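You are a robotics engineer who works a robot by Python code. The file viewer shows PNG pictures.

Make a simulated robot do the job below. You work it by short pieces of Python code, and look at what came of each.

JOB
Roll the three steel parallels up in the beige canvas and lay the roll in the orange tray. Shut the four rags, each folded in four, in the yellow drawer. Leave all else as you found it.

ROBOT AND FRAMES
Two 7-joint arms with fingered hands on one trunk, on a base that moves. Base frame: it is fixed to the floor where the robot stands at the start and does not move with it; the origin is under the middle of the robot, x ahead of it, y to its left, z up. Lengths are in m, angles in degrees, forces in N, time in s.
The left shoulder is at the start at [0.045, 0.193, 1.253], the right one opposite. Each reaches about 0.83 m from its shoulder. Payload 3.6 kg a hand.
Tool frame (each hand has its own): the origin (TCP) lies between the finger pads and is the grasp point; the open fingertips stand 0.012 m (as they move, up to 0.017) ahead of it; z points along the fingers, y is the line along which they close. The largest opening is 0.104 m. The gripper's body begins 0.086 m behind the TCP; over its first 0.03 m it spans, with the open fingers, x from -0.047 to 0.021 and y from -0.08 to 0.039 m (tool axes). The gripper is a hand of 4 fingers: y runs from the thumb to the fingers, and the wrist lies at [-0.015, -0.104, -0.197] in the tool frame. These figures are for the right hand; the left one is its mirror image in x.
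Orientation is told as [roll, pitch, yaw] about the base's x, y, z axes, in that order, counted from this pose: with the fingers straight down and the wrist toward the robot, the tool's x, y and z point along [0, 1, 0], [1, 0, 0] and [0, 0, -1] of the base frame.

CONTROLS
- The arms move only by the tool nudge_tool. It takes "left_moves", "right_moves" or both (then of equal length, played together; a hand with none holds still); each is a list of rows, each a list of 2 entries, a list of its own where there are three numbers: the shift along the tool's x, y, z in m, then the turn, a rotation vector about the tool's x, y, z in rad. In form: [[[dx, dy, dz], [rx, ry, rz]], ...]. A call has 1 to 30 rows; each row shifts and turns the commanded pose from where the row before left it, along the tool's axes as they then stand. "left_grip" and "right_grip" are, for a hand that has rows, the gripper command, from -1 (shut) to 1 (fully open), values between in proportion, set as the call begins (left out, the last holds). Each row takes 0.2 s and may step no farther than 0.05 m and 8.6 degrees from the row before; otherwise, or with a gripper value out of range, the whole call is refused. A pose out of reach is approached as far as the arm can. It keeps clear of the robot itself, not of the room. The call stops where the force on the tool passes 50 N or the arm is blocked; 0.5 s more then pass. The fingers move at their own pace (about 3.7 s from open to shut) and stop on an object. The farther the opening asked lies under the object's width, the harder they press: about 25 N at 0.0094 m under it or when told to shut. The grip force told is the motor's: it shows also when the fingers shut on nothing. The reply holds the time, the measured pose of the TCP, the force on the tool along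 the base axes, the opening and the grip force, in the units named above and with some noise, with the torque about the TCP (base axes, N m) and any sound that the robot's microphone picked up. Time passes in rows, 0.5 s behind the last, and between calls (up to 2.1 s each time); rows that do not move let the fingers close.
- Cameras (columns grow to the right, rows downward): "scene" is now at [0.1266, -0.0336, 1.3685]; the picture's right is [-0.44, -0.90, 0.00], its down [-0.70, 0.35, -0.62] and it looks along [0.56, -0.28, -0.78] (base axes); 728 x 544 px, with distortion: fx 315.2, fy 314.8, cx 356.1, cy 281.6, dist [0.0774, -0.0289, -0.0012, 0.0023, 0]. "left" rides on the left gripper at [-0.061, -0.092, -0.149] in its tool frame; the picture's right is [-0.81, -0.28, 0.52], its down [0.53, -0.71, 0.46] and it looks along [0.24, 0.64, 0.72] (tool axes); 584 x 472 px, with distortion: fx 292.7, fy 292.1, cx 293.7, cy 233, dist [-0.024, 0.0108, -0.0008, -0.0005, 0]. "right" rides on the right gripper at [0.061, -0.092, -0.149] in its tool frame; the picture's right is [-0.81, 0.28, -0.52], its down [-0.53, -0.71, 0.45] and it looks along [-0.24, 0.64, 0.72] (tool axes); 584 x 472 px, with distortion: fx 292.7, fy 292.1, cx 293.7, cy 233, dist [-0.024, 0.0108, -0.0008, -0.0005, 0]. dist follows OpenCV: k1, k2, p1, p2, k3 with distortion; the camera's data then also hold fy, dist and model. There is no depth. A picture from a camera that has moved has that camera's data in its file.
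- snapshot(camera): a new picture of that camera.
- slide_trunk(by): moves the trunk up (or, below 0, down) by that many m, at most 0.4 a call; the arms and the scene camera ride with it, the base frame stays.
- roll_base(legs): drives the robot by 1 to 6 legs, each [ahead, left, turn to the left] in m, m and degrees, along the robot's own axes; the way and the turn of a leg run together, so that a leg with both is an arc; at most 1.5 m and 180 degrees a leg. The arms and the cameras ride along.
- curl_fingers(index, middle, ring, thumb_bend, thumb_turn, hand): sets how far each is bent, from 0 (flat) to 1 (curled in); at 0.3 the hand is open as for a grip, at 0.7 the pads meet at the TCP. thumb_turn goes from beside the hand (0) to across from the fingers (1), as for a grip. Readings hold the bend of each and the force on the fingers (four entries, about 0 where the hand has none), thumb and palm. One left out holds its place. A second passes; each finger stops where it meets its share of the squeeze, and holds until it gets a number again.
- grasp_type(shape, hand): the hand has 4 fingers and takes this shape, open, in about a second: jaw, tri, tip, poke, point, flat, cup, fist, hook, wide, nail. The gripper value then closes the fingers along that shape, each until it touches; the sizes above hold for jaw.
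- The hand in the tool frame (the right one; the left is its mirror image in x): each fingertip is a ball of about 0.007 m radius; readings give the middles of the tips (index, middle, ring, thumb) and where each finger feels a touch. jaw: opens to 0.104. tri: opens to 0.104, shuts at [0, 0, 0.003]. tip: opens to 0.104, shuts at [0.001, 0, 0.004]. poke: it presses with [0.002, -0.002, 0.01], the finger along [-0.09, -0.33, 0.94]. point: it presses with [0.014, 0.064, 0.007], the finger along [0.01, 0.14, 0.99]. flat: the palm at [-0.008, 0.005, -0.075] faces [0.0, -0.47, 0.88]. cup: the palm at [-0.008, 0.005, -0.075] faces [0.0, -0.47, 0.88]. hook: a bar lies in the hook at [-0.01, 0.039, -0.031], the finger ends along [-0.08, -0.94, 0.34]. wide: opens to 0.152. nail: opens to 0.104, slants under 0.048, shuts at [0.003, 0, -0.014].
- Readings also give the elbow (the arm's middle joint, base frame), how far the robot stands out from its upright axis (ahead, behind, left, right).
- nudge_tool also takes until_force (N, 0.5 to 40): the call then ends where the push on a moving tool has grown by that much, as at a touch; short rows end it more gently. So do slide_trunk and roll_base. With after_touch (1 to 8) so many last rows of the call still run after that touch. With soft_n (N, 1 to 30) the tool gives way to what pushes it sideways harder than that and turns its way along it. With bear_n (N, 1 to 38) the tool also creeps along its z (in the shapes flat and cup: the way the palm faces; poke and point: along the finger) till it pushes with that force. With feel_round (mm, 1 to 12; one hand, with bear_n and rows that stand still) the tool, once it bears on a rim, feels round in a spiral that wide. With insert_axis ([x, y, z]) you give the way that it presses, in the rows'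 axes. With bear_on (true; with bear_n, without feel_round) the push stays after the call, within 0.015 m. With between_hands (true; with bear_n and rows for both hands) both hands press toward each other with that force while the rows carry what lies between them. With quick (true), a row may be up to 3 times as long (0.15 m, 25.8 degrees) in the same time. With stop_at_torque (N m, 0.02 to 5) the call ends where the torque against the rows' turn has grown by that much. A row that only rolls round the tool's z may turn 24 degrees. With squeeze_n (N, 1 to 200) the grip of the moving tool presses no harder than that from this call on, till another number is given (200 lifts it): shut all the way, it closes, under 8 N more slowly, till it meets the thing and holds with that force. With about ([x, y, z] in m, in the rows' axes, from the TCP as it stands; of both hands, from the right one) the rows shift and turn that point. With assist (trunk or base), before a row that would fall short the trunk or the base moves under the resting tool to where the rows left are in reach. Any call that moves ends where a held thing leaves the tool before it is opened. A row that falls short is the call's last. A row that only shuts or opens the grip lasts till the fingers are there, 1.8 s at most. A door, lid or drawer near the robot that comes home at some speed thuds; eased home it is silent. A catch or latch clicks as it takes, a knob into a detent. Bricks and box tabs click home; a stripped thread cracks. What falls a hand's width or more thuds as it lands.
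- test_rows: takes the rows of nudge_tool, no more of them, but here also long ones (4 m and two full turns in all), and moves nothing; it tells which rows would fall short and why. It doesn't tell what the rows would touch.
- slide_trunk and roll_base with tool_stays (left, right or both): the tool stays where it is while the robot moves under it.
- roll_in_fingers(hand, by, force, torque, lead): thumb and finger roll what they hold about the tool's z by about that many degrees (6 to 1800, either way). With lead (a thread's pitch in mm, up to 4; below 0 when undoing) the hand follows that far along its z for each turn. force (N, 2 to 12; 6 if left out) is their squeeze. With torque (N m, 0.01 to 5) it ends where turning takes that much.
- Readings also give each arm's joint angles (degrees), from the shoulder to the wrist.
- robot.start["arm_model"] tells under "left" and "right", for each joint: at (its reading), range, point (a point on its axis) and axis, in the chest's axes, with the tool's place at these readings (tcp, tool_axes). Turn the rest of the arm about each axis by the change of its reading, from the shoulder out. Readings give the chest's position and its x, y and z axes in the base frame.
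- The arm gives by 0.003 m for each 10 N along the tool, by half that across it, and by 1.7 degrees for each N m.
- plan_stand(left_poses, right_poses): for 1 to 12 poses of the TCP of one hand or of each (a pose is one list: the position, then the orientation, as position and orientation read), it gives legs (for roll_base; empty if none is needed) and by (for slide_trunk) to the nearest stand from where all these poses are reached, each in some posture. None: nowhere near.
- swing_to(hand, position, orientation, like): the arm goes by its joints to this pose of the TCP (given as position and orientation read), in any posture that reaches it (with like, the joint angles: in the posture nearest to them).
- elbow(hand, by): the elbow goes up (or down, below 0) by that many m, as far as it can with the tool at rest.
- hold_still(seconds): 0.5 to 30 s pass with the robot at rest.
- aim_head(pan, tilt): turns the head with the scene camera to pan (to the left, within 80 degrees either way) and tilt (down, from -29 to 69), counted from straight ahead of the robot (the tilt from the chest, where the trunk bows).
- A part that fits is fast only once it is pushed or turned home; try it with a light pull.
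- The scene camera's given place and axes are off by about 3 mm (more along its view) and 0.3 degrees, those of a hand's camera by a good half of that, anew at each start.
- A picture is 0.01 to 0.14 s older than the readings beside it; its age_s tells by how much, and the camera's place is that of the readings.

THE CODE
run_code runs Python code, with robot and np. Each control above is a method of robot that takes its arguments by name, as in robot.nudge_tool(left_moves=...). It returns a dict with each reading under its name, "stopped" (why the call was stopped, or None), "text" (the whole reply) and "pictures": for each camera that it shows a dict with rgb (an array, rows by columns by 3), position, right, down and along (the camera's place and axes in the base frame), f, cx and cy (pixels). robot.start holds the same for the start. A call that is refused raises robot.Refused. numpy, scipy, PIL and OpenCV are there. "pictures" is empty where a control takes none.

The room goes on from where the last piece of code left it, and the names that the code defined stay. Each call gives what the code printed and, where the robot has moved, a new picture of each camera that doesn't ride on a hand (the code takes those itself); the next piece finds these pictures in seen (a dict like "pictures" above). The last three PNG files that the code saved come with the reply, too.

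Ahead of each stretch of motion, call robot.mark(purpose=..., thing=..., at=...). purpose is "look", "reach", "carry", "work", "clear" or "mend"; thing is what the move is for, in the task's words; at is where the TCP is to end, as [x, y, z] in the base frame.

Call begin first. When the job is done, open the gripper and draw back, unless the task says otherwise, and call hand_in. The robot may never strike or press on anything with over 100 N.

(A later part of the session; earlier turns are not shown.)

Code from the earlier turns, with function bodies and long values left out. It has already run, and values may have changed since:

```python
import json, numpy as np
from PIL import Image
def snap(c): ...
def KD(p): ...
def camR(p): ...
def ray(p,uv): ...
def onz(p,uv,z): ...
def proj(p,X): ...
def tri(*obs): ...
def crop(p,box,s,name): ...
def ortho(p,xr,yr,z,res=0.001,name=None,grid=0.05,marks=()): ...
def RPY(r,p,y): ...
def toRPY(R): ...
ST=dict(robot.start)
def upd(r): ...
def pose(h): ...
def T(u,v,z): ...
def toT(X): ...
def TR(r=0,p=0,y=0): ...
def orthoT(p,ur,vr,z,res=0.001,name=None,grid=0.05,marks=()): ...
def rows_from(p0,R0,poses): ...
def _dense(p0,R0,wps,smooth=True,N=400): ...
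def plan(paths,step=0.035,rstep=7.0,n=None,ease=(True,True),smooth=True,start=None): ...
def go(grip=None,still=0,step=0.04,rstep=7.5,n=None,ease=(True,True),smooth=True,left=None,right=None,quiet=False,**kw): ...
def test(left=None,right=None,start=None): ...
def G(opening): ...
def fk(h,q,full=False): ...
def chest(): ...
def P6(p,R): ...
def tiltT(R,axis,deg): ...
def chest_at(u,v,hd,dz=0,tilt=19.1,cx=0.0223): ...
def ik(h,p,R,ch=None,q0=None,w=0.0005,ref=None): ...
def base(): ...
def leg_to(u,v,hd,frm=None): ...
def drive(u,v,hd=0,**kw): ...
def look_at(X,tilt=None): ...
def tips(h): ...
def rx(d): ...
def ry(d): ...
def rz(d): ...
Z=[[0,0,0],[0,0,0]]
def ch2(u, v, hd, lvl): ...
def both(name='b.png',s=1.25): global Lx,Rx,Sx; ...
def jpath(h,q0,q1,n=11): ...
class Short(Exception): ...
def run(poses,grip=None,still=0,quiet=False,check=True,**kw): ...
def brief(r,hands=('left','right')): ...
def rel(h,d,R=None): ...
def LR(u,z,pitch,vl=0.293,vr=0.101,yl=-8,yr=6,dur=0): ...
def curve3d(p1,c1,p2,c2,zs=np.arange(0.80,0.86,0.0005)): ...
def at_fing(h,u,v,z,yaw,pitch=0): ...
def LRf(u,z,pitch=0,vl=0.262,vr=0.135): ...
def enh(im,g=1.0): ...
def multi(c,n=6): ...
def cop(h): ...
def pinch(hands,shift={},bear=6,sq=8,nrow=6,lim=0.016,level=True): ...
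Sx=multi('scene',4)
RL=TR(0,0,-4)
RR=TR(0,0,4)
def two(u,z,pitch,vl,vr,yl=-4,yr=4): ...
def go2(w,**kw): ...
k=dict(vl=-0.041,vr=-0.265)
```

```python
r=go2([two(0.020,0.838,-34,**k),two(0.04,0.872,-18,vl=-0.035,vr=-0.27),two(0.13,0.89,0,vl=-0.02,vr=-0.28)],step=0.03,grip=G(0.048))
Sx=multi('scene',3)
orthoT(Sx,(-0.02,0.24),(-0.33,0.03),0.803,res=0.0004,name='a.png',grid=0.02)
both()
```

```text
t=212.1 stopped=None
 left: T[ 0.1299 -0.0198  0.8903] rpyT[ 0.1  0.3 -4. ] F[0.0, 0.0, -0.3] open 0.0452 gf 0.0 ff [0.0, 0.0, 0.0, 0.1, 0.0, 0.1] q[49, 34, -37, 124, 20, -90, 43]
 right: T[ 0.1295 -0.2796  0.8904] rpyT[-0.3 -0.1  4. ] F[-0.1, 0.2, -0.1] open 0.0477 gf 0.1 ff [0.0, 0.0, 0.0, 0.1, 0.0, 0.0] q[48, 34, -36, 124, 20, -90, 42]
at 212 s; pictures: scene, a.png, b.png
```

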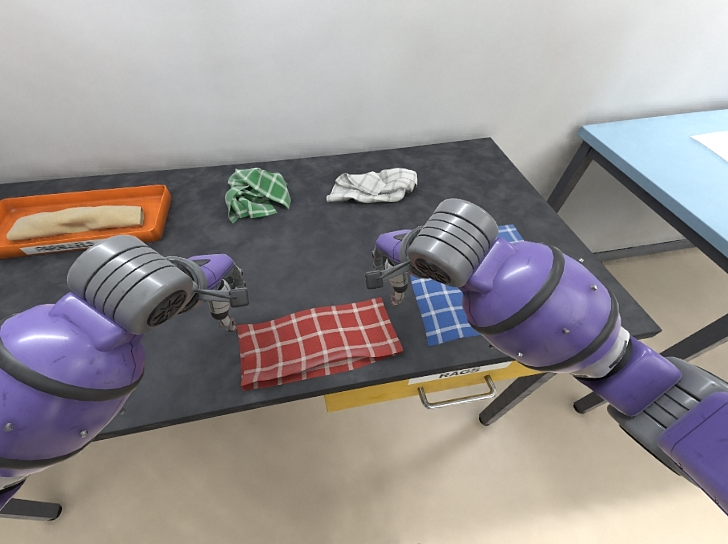

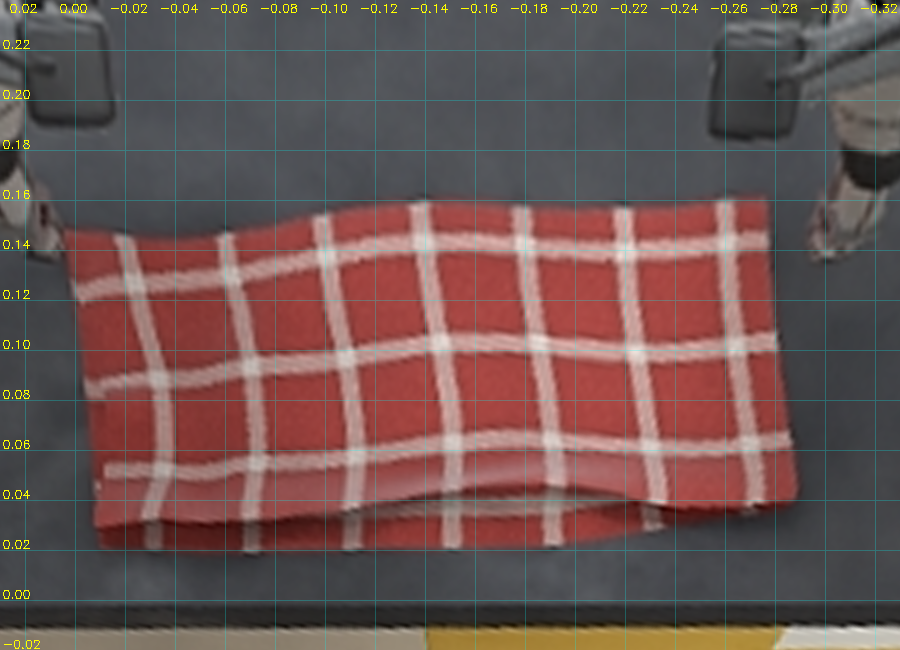

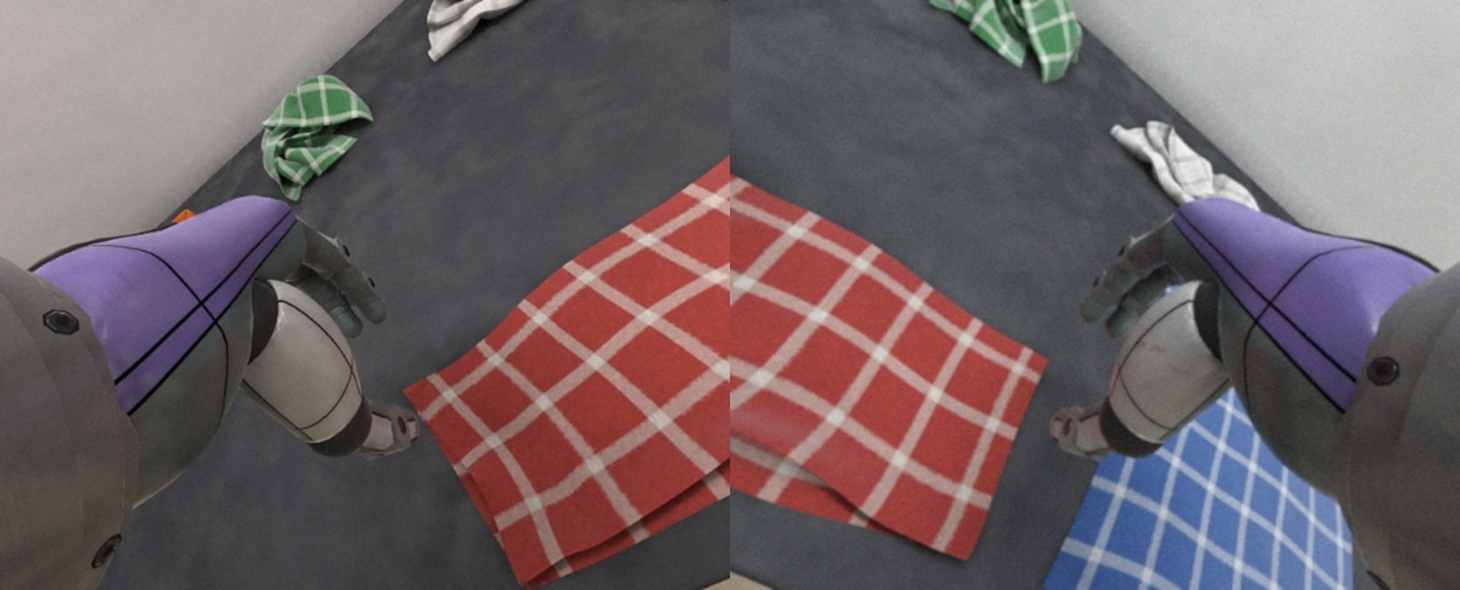

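```python
robot.mark(purpose='reach',thing='blue rag',at=T(0.185,-0.38,0.812).tolist())
drive(-0.34,-0.485,0)
RL=TR(0,0,-4)@rx(-0.4); RR=TR(0,0,4)@rx(-0.4)
pl=T(0.187,-0.381,0.8120); pr=T(0.173,-0.606,0.8120)
Sx=multi('scene',3)
orthoT(Sx,(-0.02,0.68),(-0.72,0.1),0.801,res=0.0007,name='c.png',grid=0.05)
r=go(left=[(pl+[0,0,0.04],RL),(pl+[0,0,0.012],RL)],right=[(pr+[0,0,0.04],RR),(pr+[0,0,0.012],RR)],grip=G(0.037),still=1)
tq0={h:np.array(ST[h+'_wrist_torque']) for h in('left','right')}
Lx=snap('left');Rx=snap('right')
a=orthoT(Lx,(0.02,0.34),(-0.52,-0.32),0.801,res=0.0004,grid=0.02,marks=toT(tips('left')))
b=orthoT(Rx,(0.02,0.34),(-0.66,-0.46),0.801,res=0.0004,grid=0.02,marks=toT(tips('right')))
Image.fromarray(np.hstack([a,b])).save('a.png')
```

```text
t=215.7 stopped=None
 left: T[ 0.1291 -0.3613  0.8893] rpyT[ 0.1  0.2 -3.9] F[-0.2, 0.5, 0.0] open 0.0452 gf 0.1 ff [0.0, 0.0, 0.1, 0.1, 0.0, 0.0] q[49, 34, -37, 123, 20, -90, 43]
 right: T[ 0.1284 -0.6218  0.8901] rpyT[-0.3 -0.2  4. ] F[0.2, 0.1, -0.2] open 0.0477 gf 0.0 ff [0.0, 0.0, 0.0, 0.1, 0.0, 0.0] q[48, 34, -36, 124, 19, -90, 42]
base [-0.345 -0.491  0.14 ] out [0.54, 0.26, 0.43, 0.43]
t=217.1 stopped=None
 left: T[ 0.1871 -0.382   0.8245] rpyT[ 0.  -0.2 -3.9] F[-0.1, 0.2, -0.1] open 0.037 gf 0.1 ff [0.1, 0.0, 0.1, 0.0, 0.0, 0.0] q[51, 26, -41, 104, 14, -77, 40]
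 right: T[ 0.1728 -0.6063  0.8241] rpyT[ 0.1 -0.6  3.9] F[0.2, 0.2, -0.2] open 0.037 gf 0.0 ff [0.0, 0.0, 0.0, 0.1, 0.0, 0.0] q[48, 28, -39, 107, 14, -77, 40]
at 217 s; pictures: scene, c.png, a.png
```

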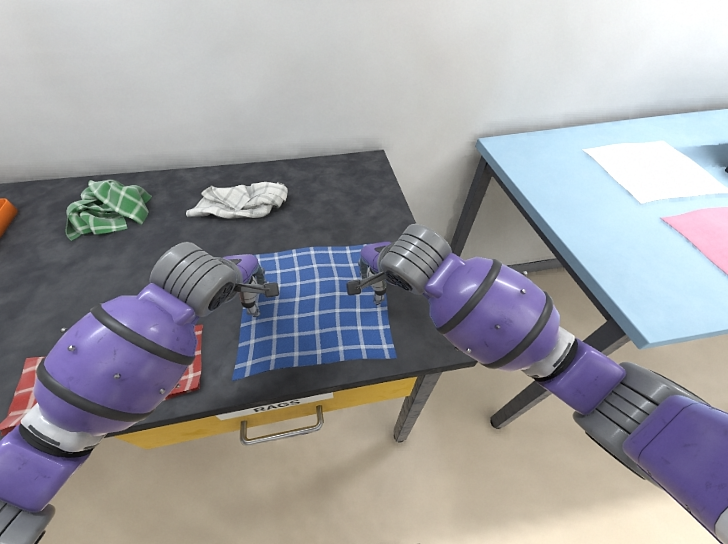

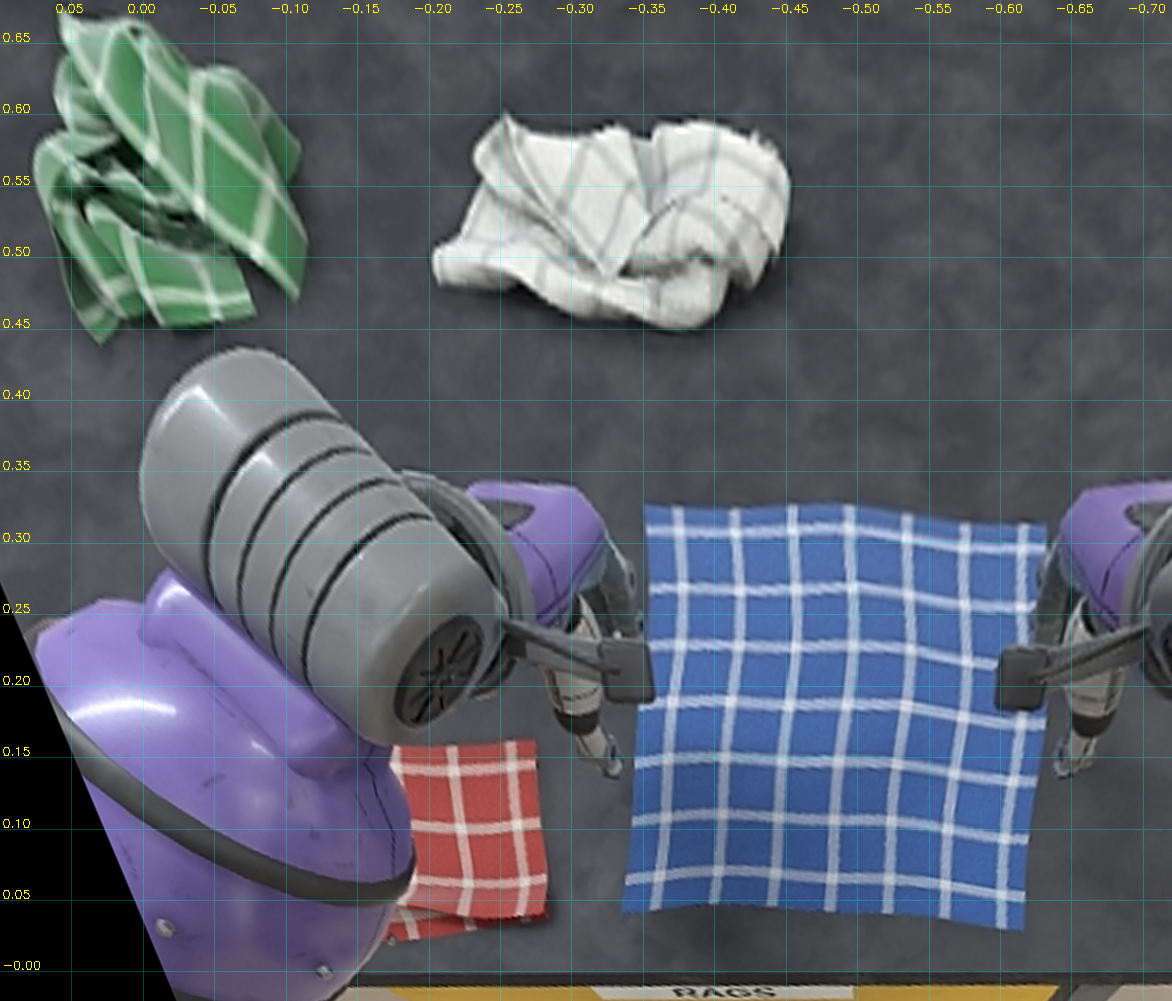

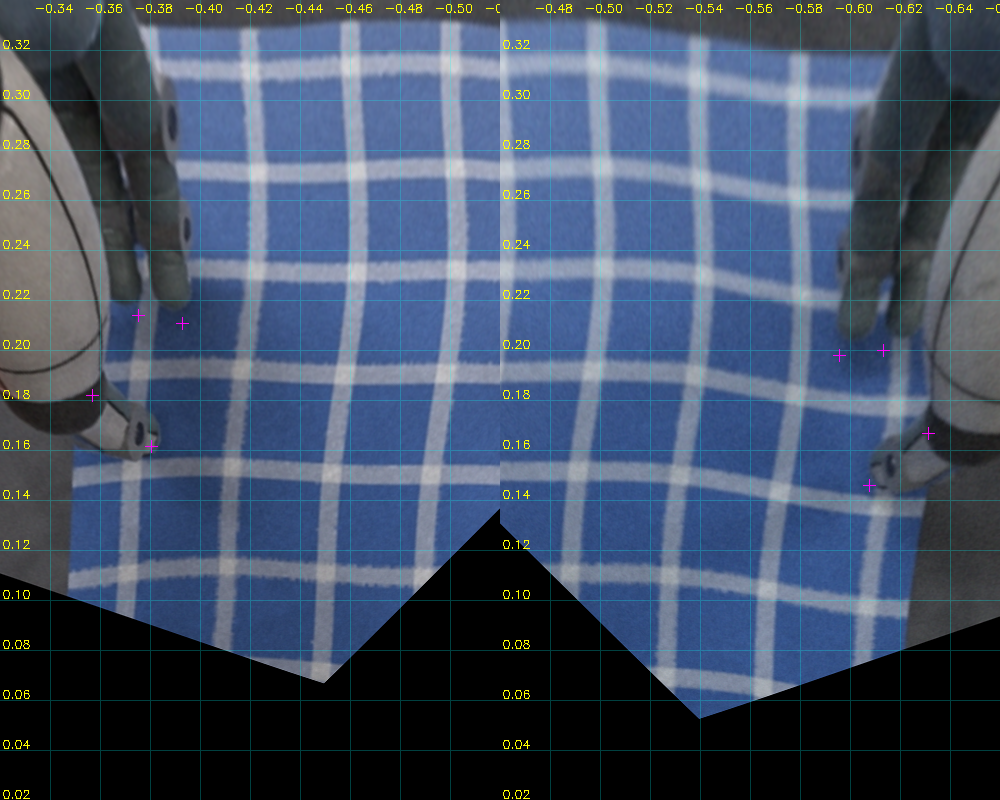

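```python
pl=T(0.1875,-0.379,0.8118); pr=T(0.174,-0.606,0.8118)
r=go(left=[(pl,RL)],right=[(pr,RR)],n=3,quiet=True)
robot.mark(purpose='work',thing='blue rag',at=pl.tolist())
r=pinch(('left','right'),bear=7,sq=15,lim=0.018)
both()
def zoomtips(name='a.png'): Image.fromarray(np.hstack([crop(Lx,(250,210,410,370),4,None),crop(Rx,(190,210,350,370),4,None)])).save(name)
zoomtips()
```

```text
cop {'left': (-0.0197, 0.0023, -6.3), 'right': (-0.0067, 0.0004, -7.8)} [array([ 0.1867, -0.3791,  0.8124]), array([ 0.1743, -0.6059,  0.8123])]
cop {'left': (-0.0076, -0.0047, -7.5), 'right': (-0.0209, 0.0022, -7.2)}
cop {'left': (0.0003, -0.0001, -6.7), 'right': (0.014, 0.0029, -7.0)}
t=223.8 stopped=None
 left: T[ 0.1884 -0.3798  0.8113] rpyT[-0.3 -0.9 -4.5] F[0.9, -1.4, 7.3] open 0.0048 gf 14.8 ff [0.0, 0.0, 0.0, 0.0, 0.0, 0.1] q[50, 27, -41, 102, 14, -73, 39]
 right: T[ 0.1752 -0.6058  0.8118] rpyT[ 0.1 -0.3  4. ] F[1.0, 0.7, 8.0] open 0.0098 gf 15.1 ff [0.0, 0.1, 0.0, 0.0, 0.0, 0.1] q[48, 28, -40, 105, 14, -75, 40]
left [[-0.0079, 0.0076, 0.0034], [0.0091, 0.004, 0.0011], [-0.0013, 0.0002, 0.0]]
right [[0.0091, 0.011, 0.003], [-0.01, 0.0095, 0.0034], [0.0022, -0.0044, -0.0002]]
at 224 s; pictures: scene, b.png, a.png
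```

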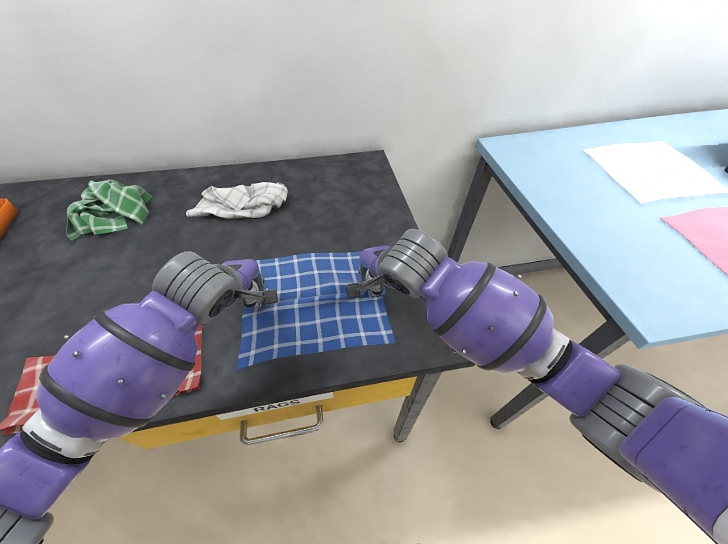

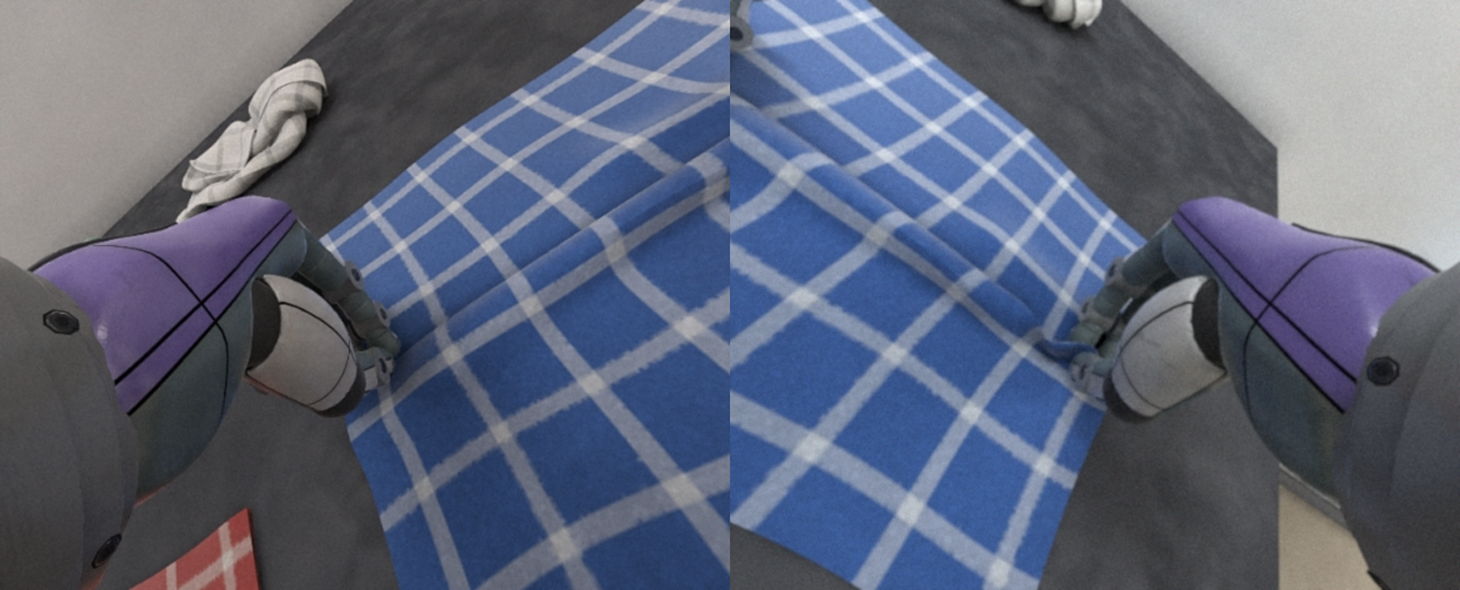

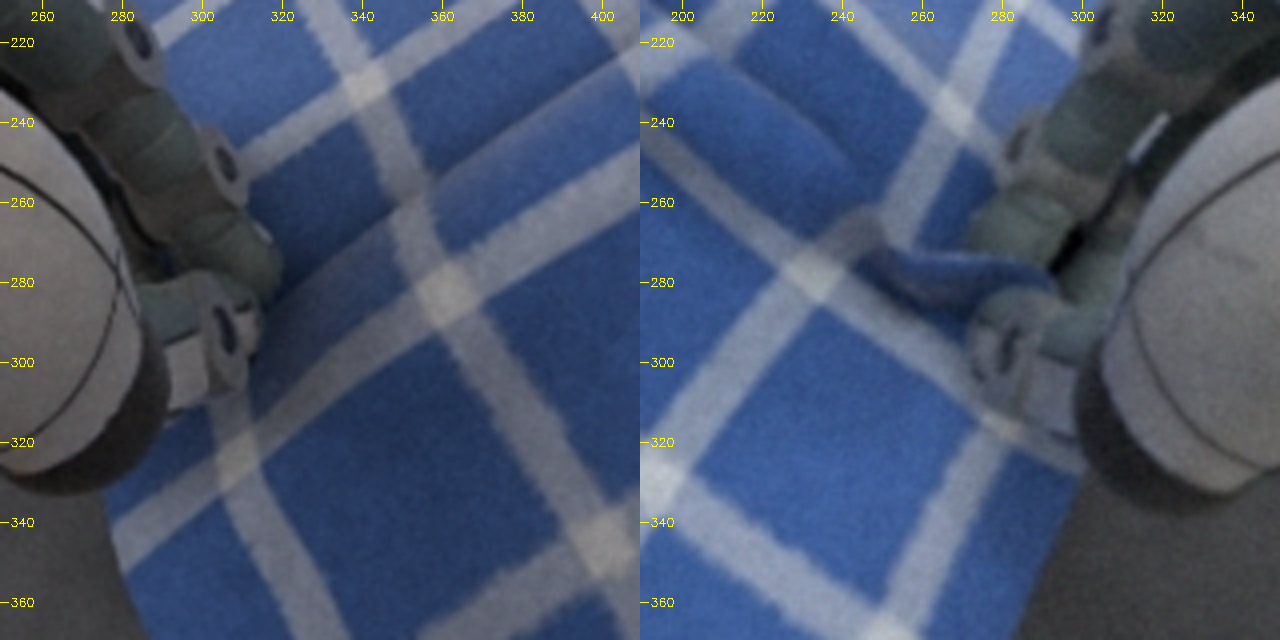

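```python
def ease_lift(hands,dz=0.022,sq=15):
    rows=[[[0,0,-0.002],[0,0,0]],[[0,0,-0.001],[0,0,0]],Z]+[[[0,0,-dz/3],[0,0,0]]]*3
    r=upd(robot.nudge_tool(**{h+'_moves':rows for h in hands},**{h+'_grip':-1 for h in hands},squeeze_n=sq)); brief(r,hands)
    for h in hands: print(h,np.array(ST[h+'_fingertips'])[[0,1,3]].tolist())
    return r
r=ease_lift(('left','right'))
both(); zoomtips()
```

```text
t=225.3 stopped=stopped in row 6 (left hand): the held thing left the tool; the commanded pose is now the measured one
 left: T[ 0.1877 -0.379   0.8289] rpyT[ 0.  -0.4 -4.4] F[-0.3, 0.4, -0.2] open 0.0 gf 8.4 ff [0.0, 0.1, 0.0, 0.0, 0.1, 0.0] q[51, 27, -40, 104, 15, -77, 39]
 right: T[ 0.1742 -0.6061  0.8299] rpyT[0. 0. 4.] F[0.1, 0.2, -0.2] open 0.006 gf 15.5 ff [0.0, 0.0, 0.1, 0.0, 0.1, 0.0] q[49, 28, -39, 107, 15, -78, 39]
left [[-0.009, 0.0063, 0.005], [0.0083, 0.0039, 0.0044], [-0.0009, -0.0047, 0.003]]
right [[0.0088, 0.0085, 0.0035], [-0.0104, 0.0055, 0.0025], [0.0015, -0.0052, 0.001]]
at 225 s; pictures: scene, b.png, a.png
```

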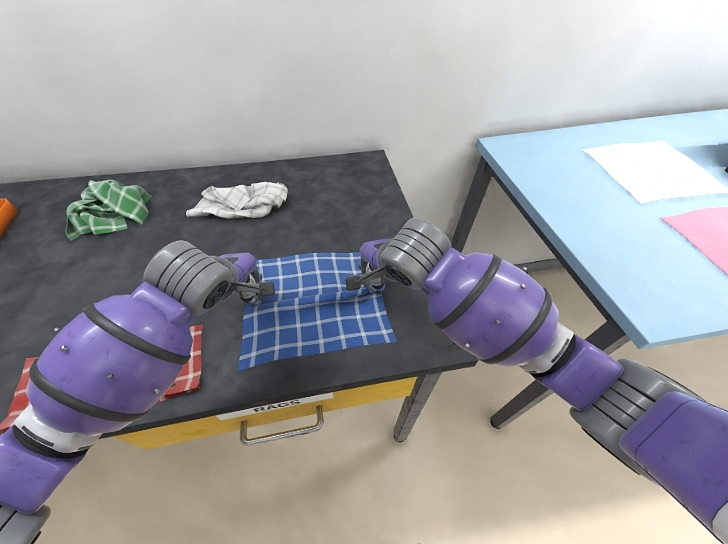

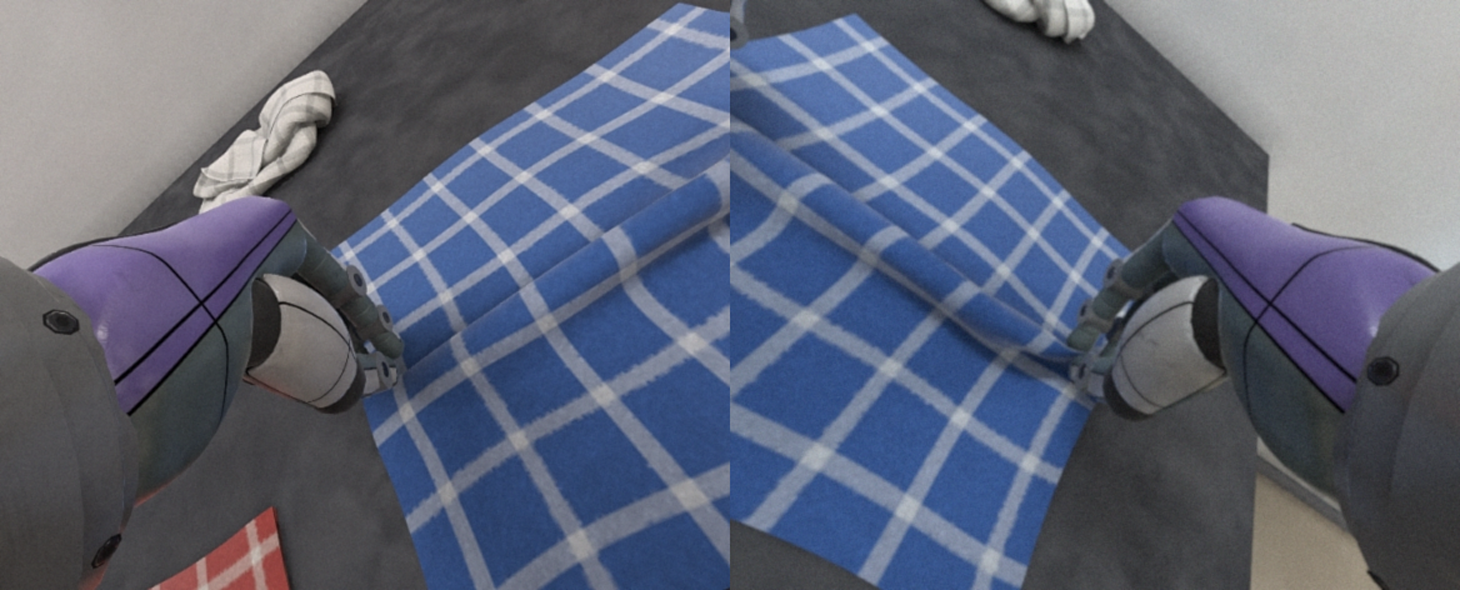

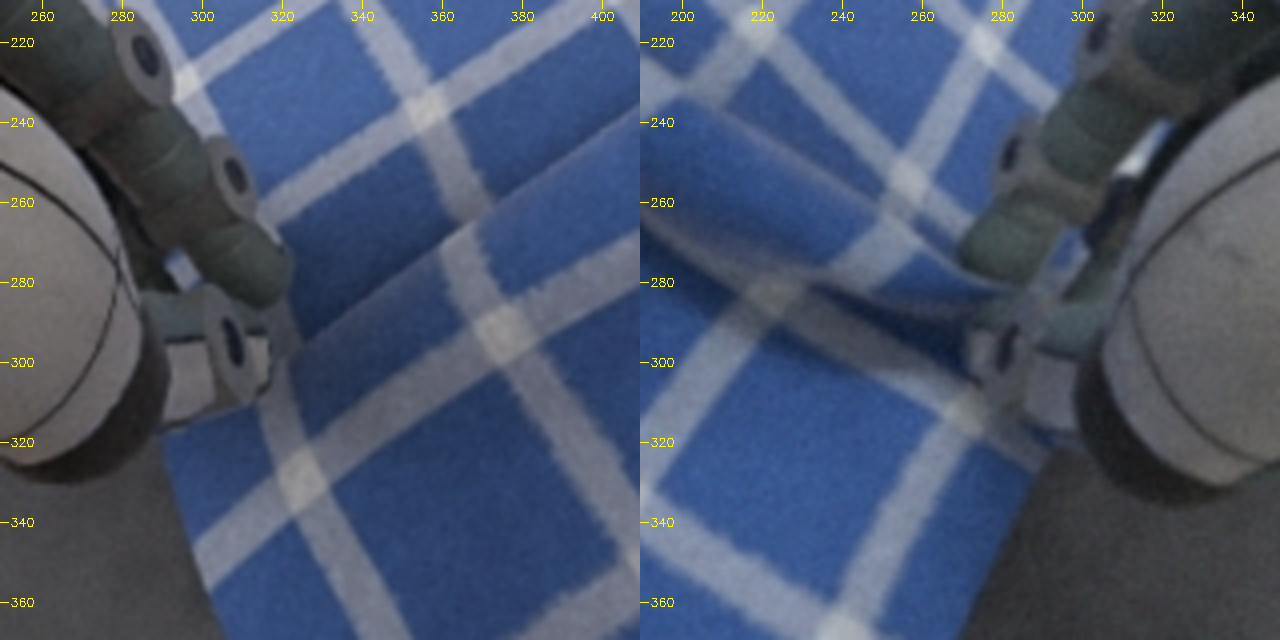

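```python
Sx=multi('scene',4);Rx=multi('right',4);Lx=multi('left',4)
crop(Sx,(225,235,415,385),6,'b.png')
Image.fromarray(enh(crop(Rx,(130,170,330,400),5,None))).save('a.png')
orthoT(Lx,(0.02,0.34),(-0.66,-0.32),0.801,res=0.0005,grid=0.02,marks=toT(tips('left')),name='c.png')
```

```text
at 225 s; pictures: b.png, a.png, c.png
```

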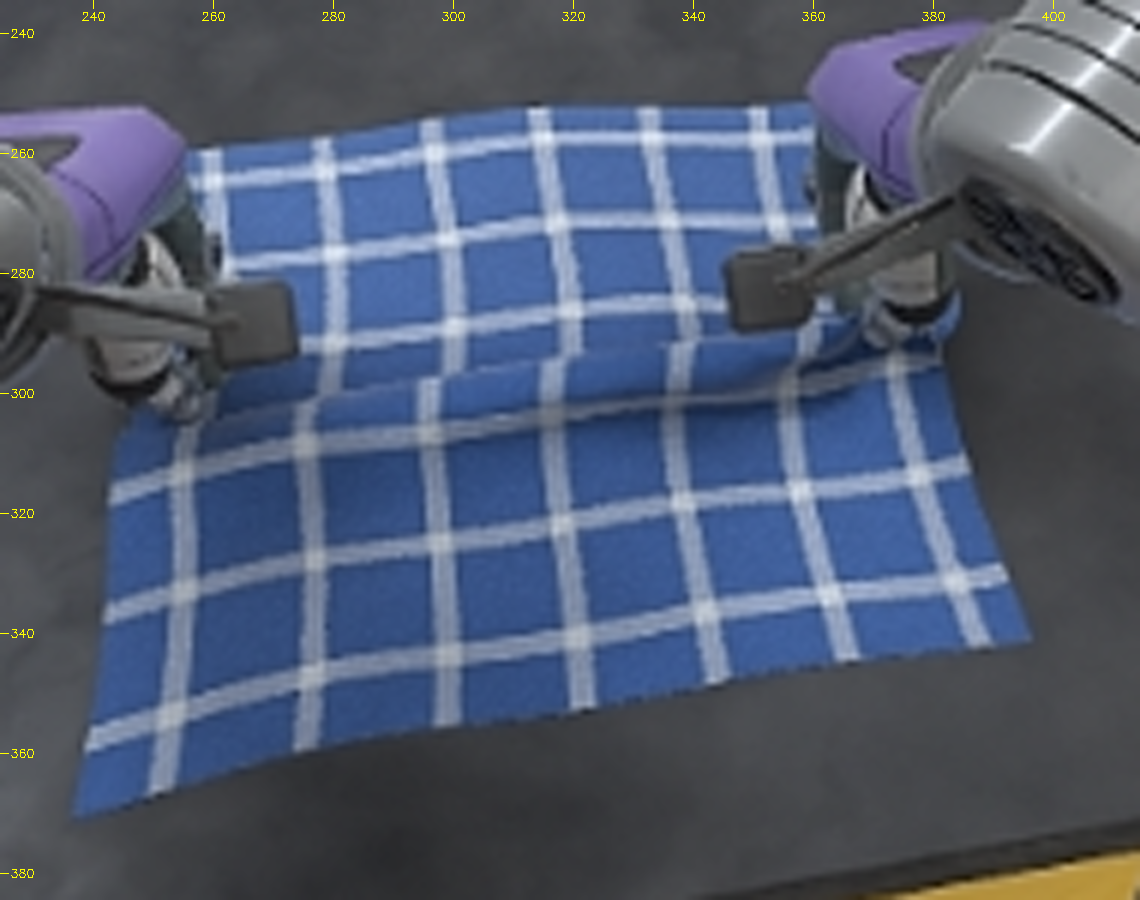

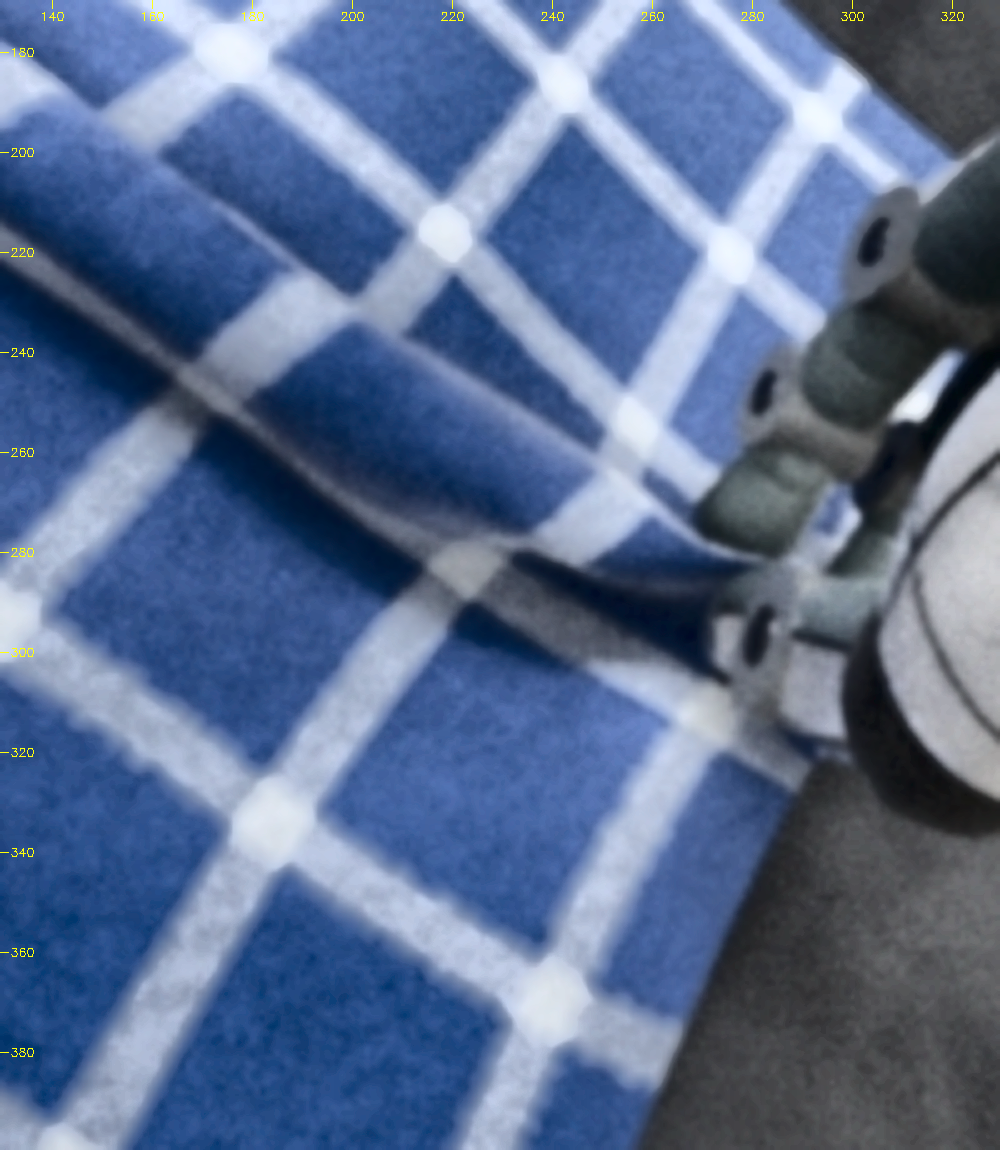

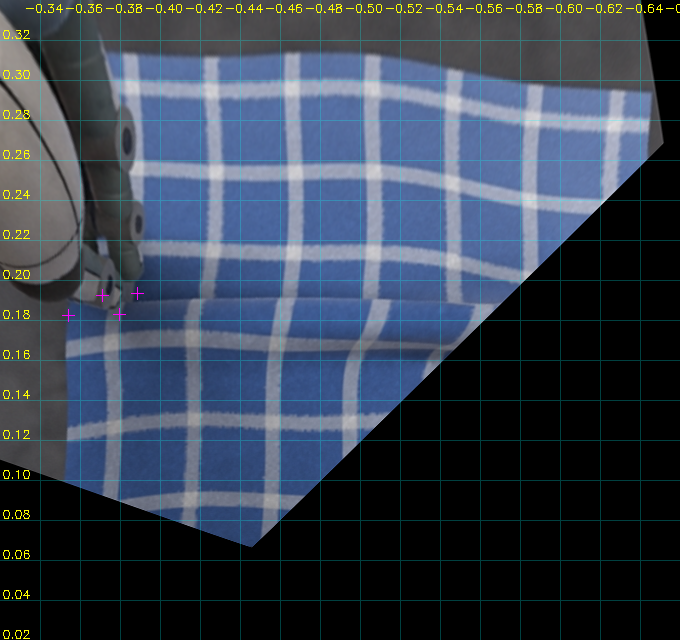

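```python
def tipsy(h): return np.array(ST[h+'_fingertips'])[[0,1,3]][:,1:].round(4).tolist()
def pinch2(hands,op,bear=5,sq=15,mid=0.012,lim=0.018,shift={}):
    r=upd(robot.nudge_tool(**{h+'_moves':[Z]*3 for h in hands},bear_n=bear)); c={h:cop(h) for h in hands}; print('cop',c,[toT(ST[h+'_position']).round(4) for h in hands])
    if any(abs(c[h][0])>lim for h in hands):
        r=upd(robot.nudge_tool(**{h+'_moves':[[[0,0,0],[float(np.radians(-0.3*np.sign(c[h][0])*(abs(c[h][0])>=lim))),0,0]],Z] for h in hands},bear_n=bear)); c={h:cop(h) for h in hands}; print('cop',c)
    n=max(2,int(np.ceil((op-mid)/0.0056)))
    r=upd(robot.nudge_tool(**{h+'_moves':[[[0,shift.get(h,0)/n,0],[0,0,0]]]*n for h in hands},**{h+'_grip':G(mid) for h in hands},bear_n=bear,squeeze_n=200))
    for h in hands: print('stage1',h,toT(ST[h+'_position']).round(4),ST[h+'_force'],ST[h+'_opening'],ST[h+'_grasp_force'],tipsy(h))
    return r
def shut(hands,sq=15):
    a={}
    for h in hands:
        F=max(0,ST[h+'_force'][2]); a[h+'_moves']=[[[0,0,-float(np.clip(F-1.0,0,8))*0.00035],[0,0,0]],Z]; a[h+'_grip']=-1
    r=upd(robot.nudge_tool(**a,squeeze_n=sq))
    for h in hands: print('shut',h,toT(ST[h+'_position']).round(4),ST[h+'_force'],ST[h+'_opening'],ST[h+'_grasp_force'],tipsy(h),r['stopped'])
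    return r
robot.mark(purpose='mend',thing='blue rag',at=T(0.188,-0.382,0.812).tolist())
RL=TR(0,0,-4)@rx(-0.3)
r=go(left=[(T(0.188,-0.382,0.828),RL)],n=5,grip=G(0.038),quiet=True)
r=go(left=[(T(0.188,-0.382,0.8122),RL)],n=3,quiet=True)
r=pinch2(('left',),0.038)
both(); zoomtips()
```

```text
cop {'left': (-0.0116, 0.0024, -4.6)} [array([ 0.1878, -0.3824,  0.8128])]
stage1 left [ 0.1893 -0.3826  0.8117] [0.6, -0.6, 7.2] 0.0078 1.6 [[0.0088, 0.0031], [0.0093, 0.0024], [-0.0069, 0.0017]]
at 231 s; pictures: scene, b.png, a.png
```

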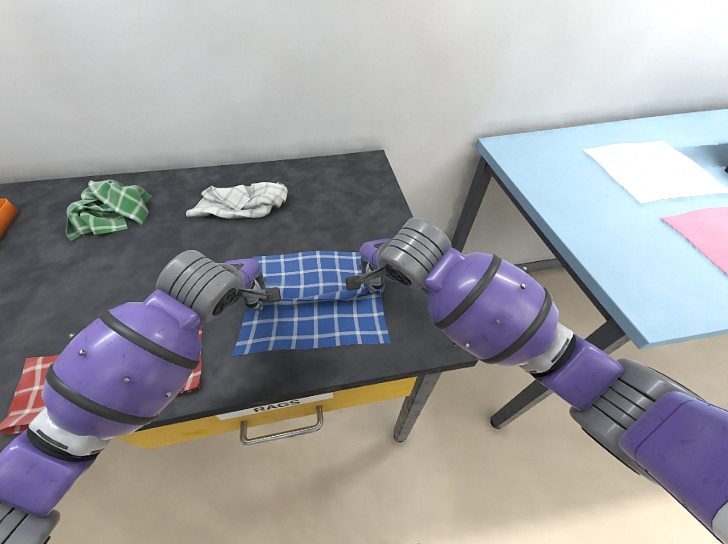

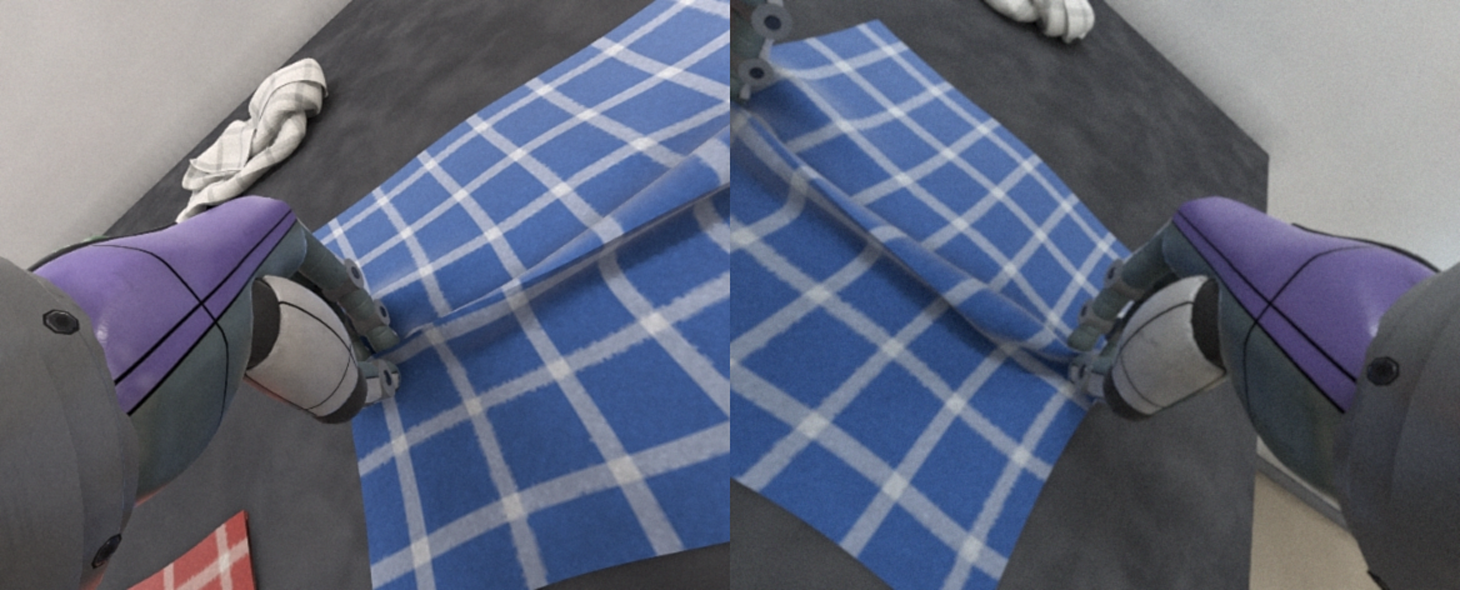

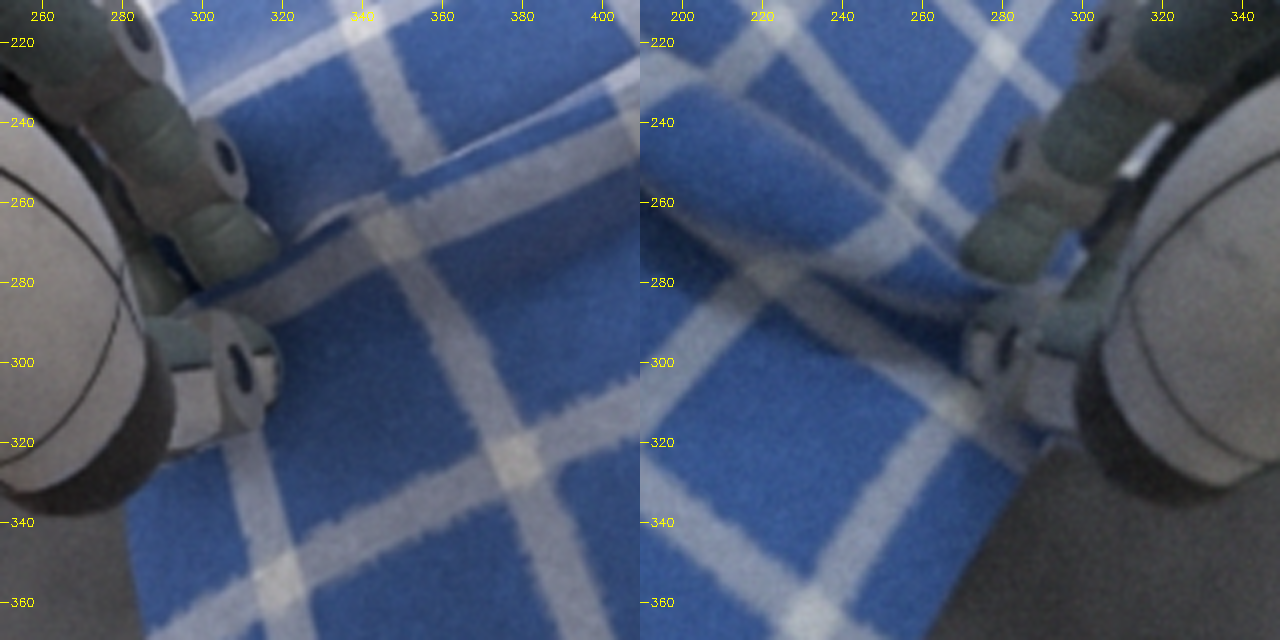

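```python
robot.mark(purpose='work',thing='blue rag',at=T(0.195,-0.381,0.965).tolist())
r=shut(('left',))
RL=TR(0,0,-4); RR=TR(0,0,4)
r=go(left=[(T(0.188,-0.382,0.845),RL)],right=[(T(0.177,-0.606,0.845),RR)],step=0.02,quiet=True)
print(tipsy('left'),tipsy('right'),r['stopped'])
Lx=snap('left')
def colored(p,uv,rad=6):
    x,y=map(int,uv); return p['rgb'][y-rad:y+rad,x-rad:x+rad].reshape(-1,3).mean(0)
both(); zoomtips()
```

```text
shut left [ 0.1881 -0.3822  0.8118] [-0.2, 0.5, 2.4] 0.005 15.1 [[0.0077, 0.0028], [0.0072, 0.0033], [-0.005, 0.0013]] None
[[0.0083, 0.0035], [0.006, 0.0031], [-0.0038, 0.0003]] [[0.0091, 0.0032], [0.0051, 0.0034], [-0.0052, 0.001]] None
at 233 s; pictures: scene, b.png, a.png
```

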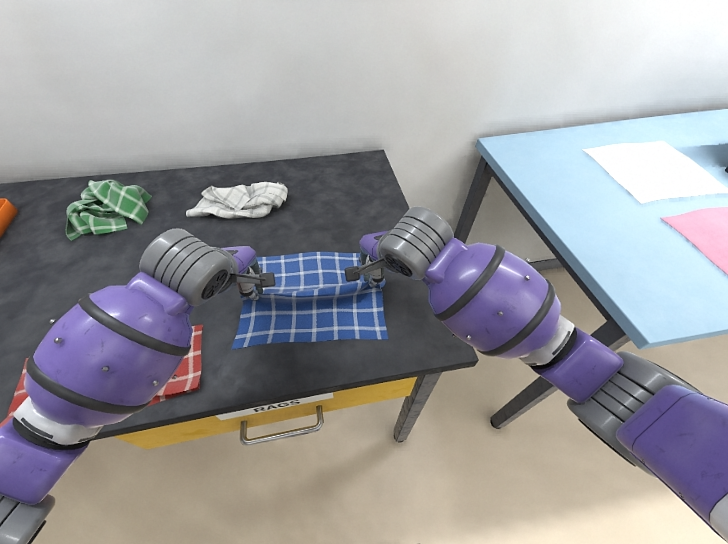

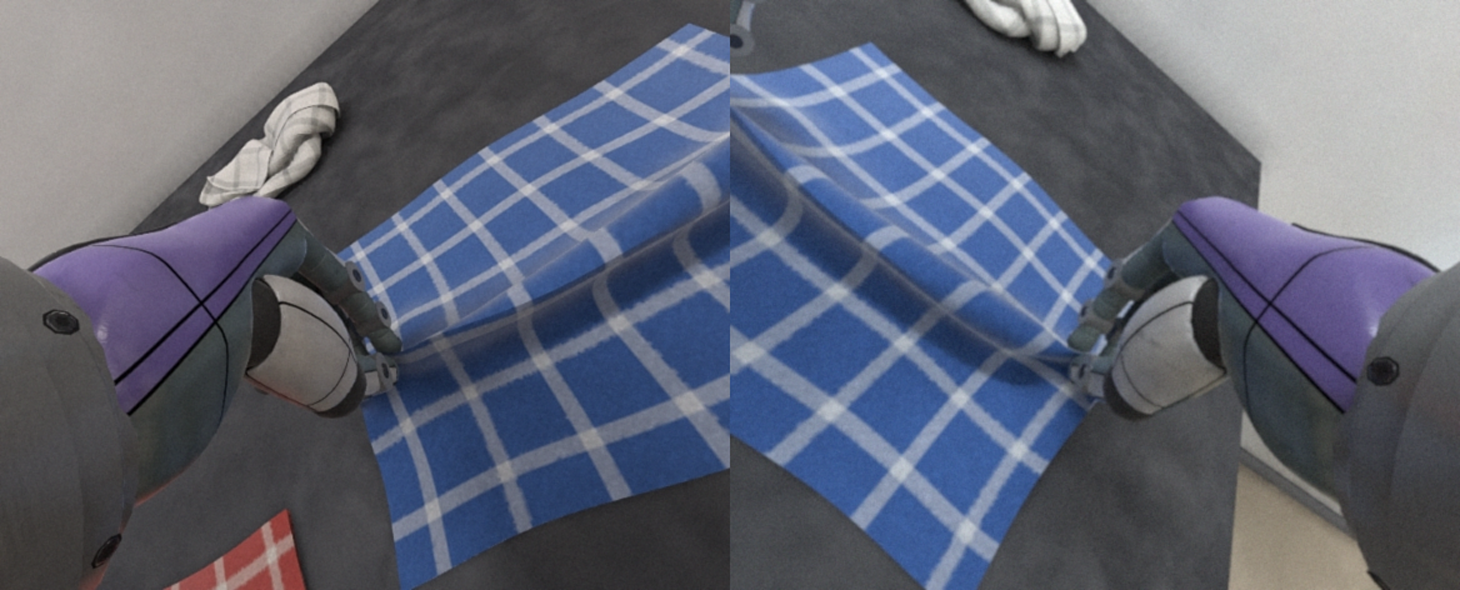

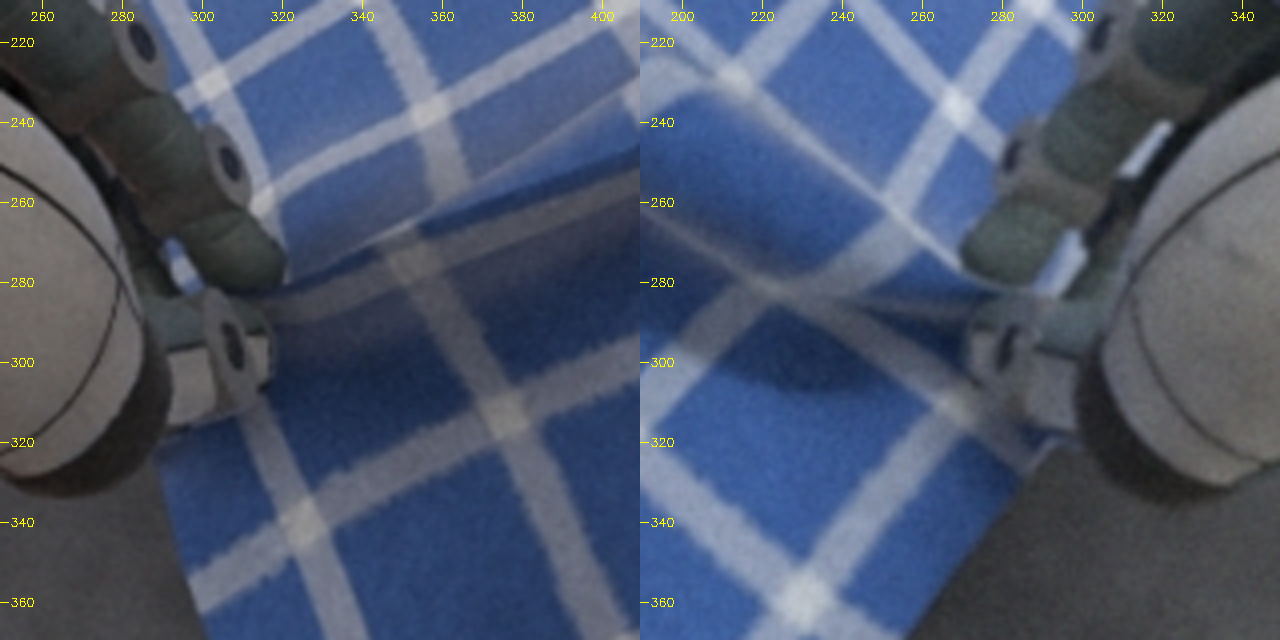

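```python
both()
print(pose('left'),pose('right'))
print(toT(pose('left')[0]),toT(pose('right')[0]), ST['left_opening'] if 'left_opening' in ST else [k for k in ST.keys()])
```

```text
(array([ 0.768 , -0.4105,  0.844 ]), array([[ 0.2605,  0.9655, -0.0017],
       [ 0.9655, -0.2605,  0.0005],
       [-0.    , -0.0017, -1.    ]])) (array([ 0.7162, -0.6285,  0.845 ]), array([[ 0.1167,  0.9932, -0.0017],
       [ 0.9932, -0.1167,  0.0002],
       [ 0.    , -0.0017, -1.    ]]))
[ 0.1875 -0.3823  0.844 ] [ 0.1773 -0.6061  0.845 ] 0.0028
at 233 s; pictures: b.png
```

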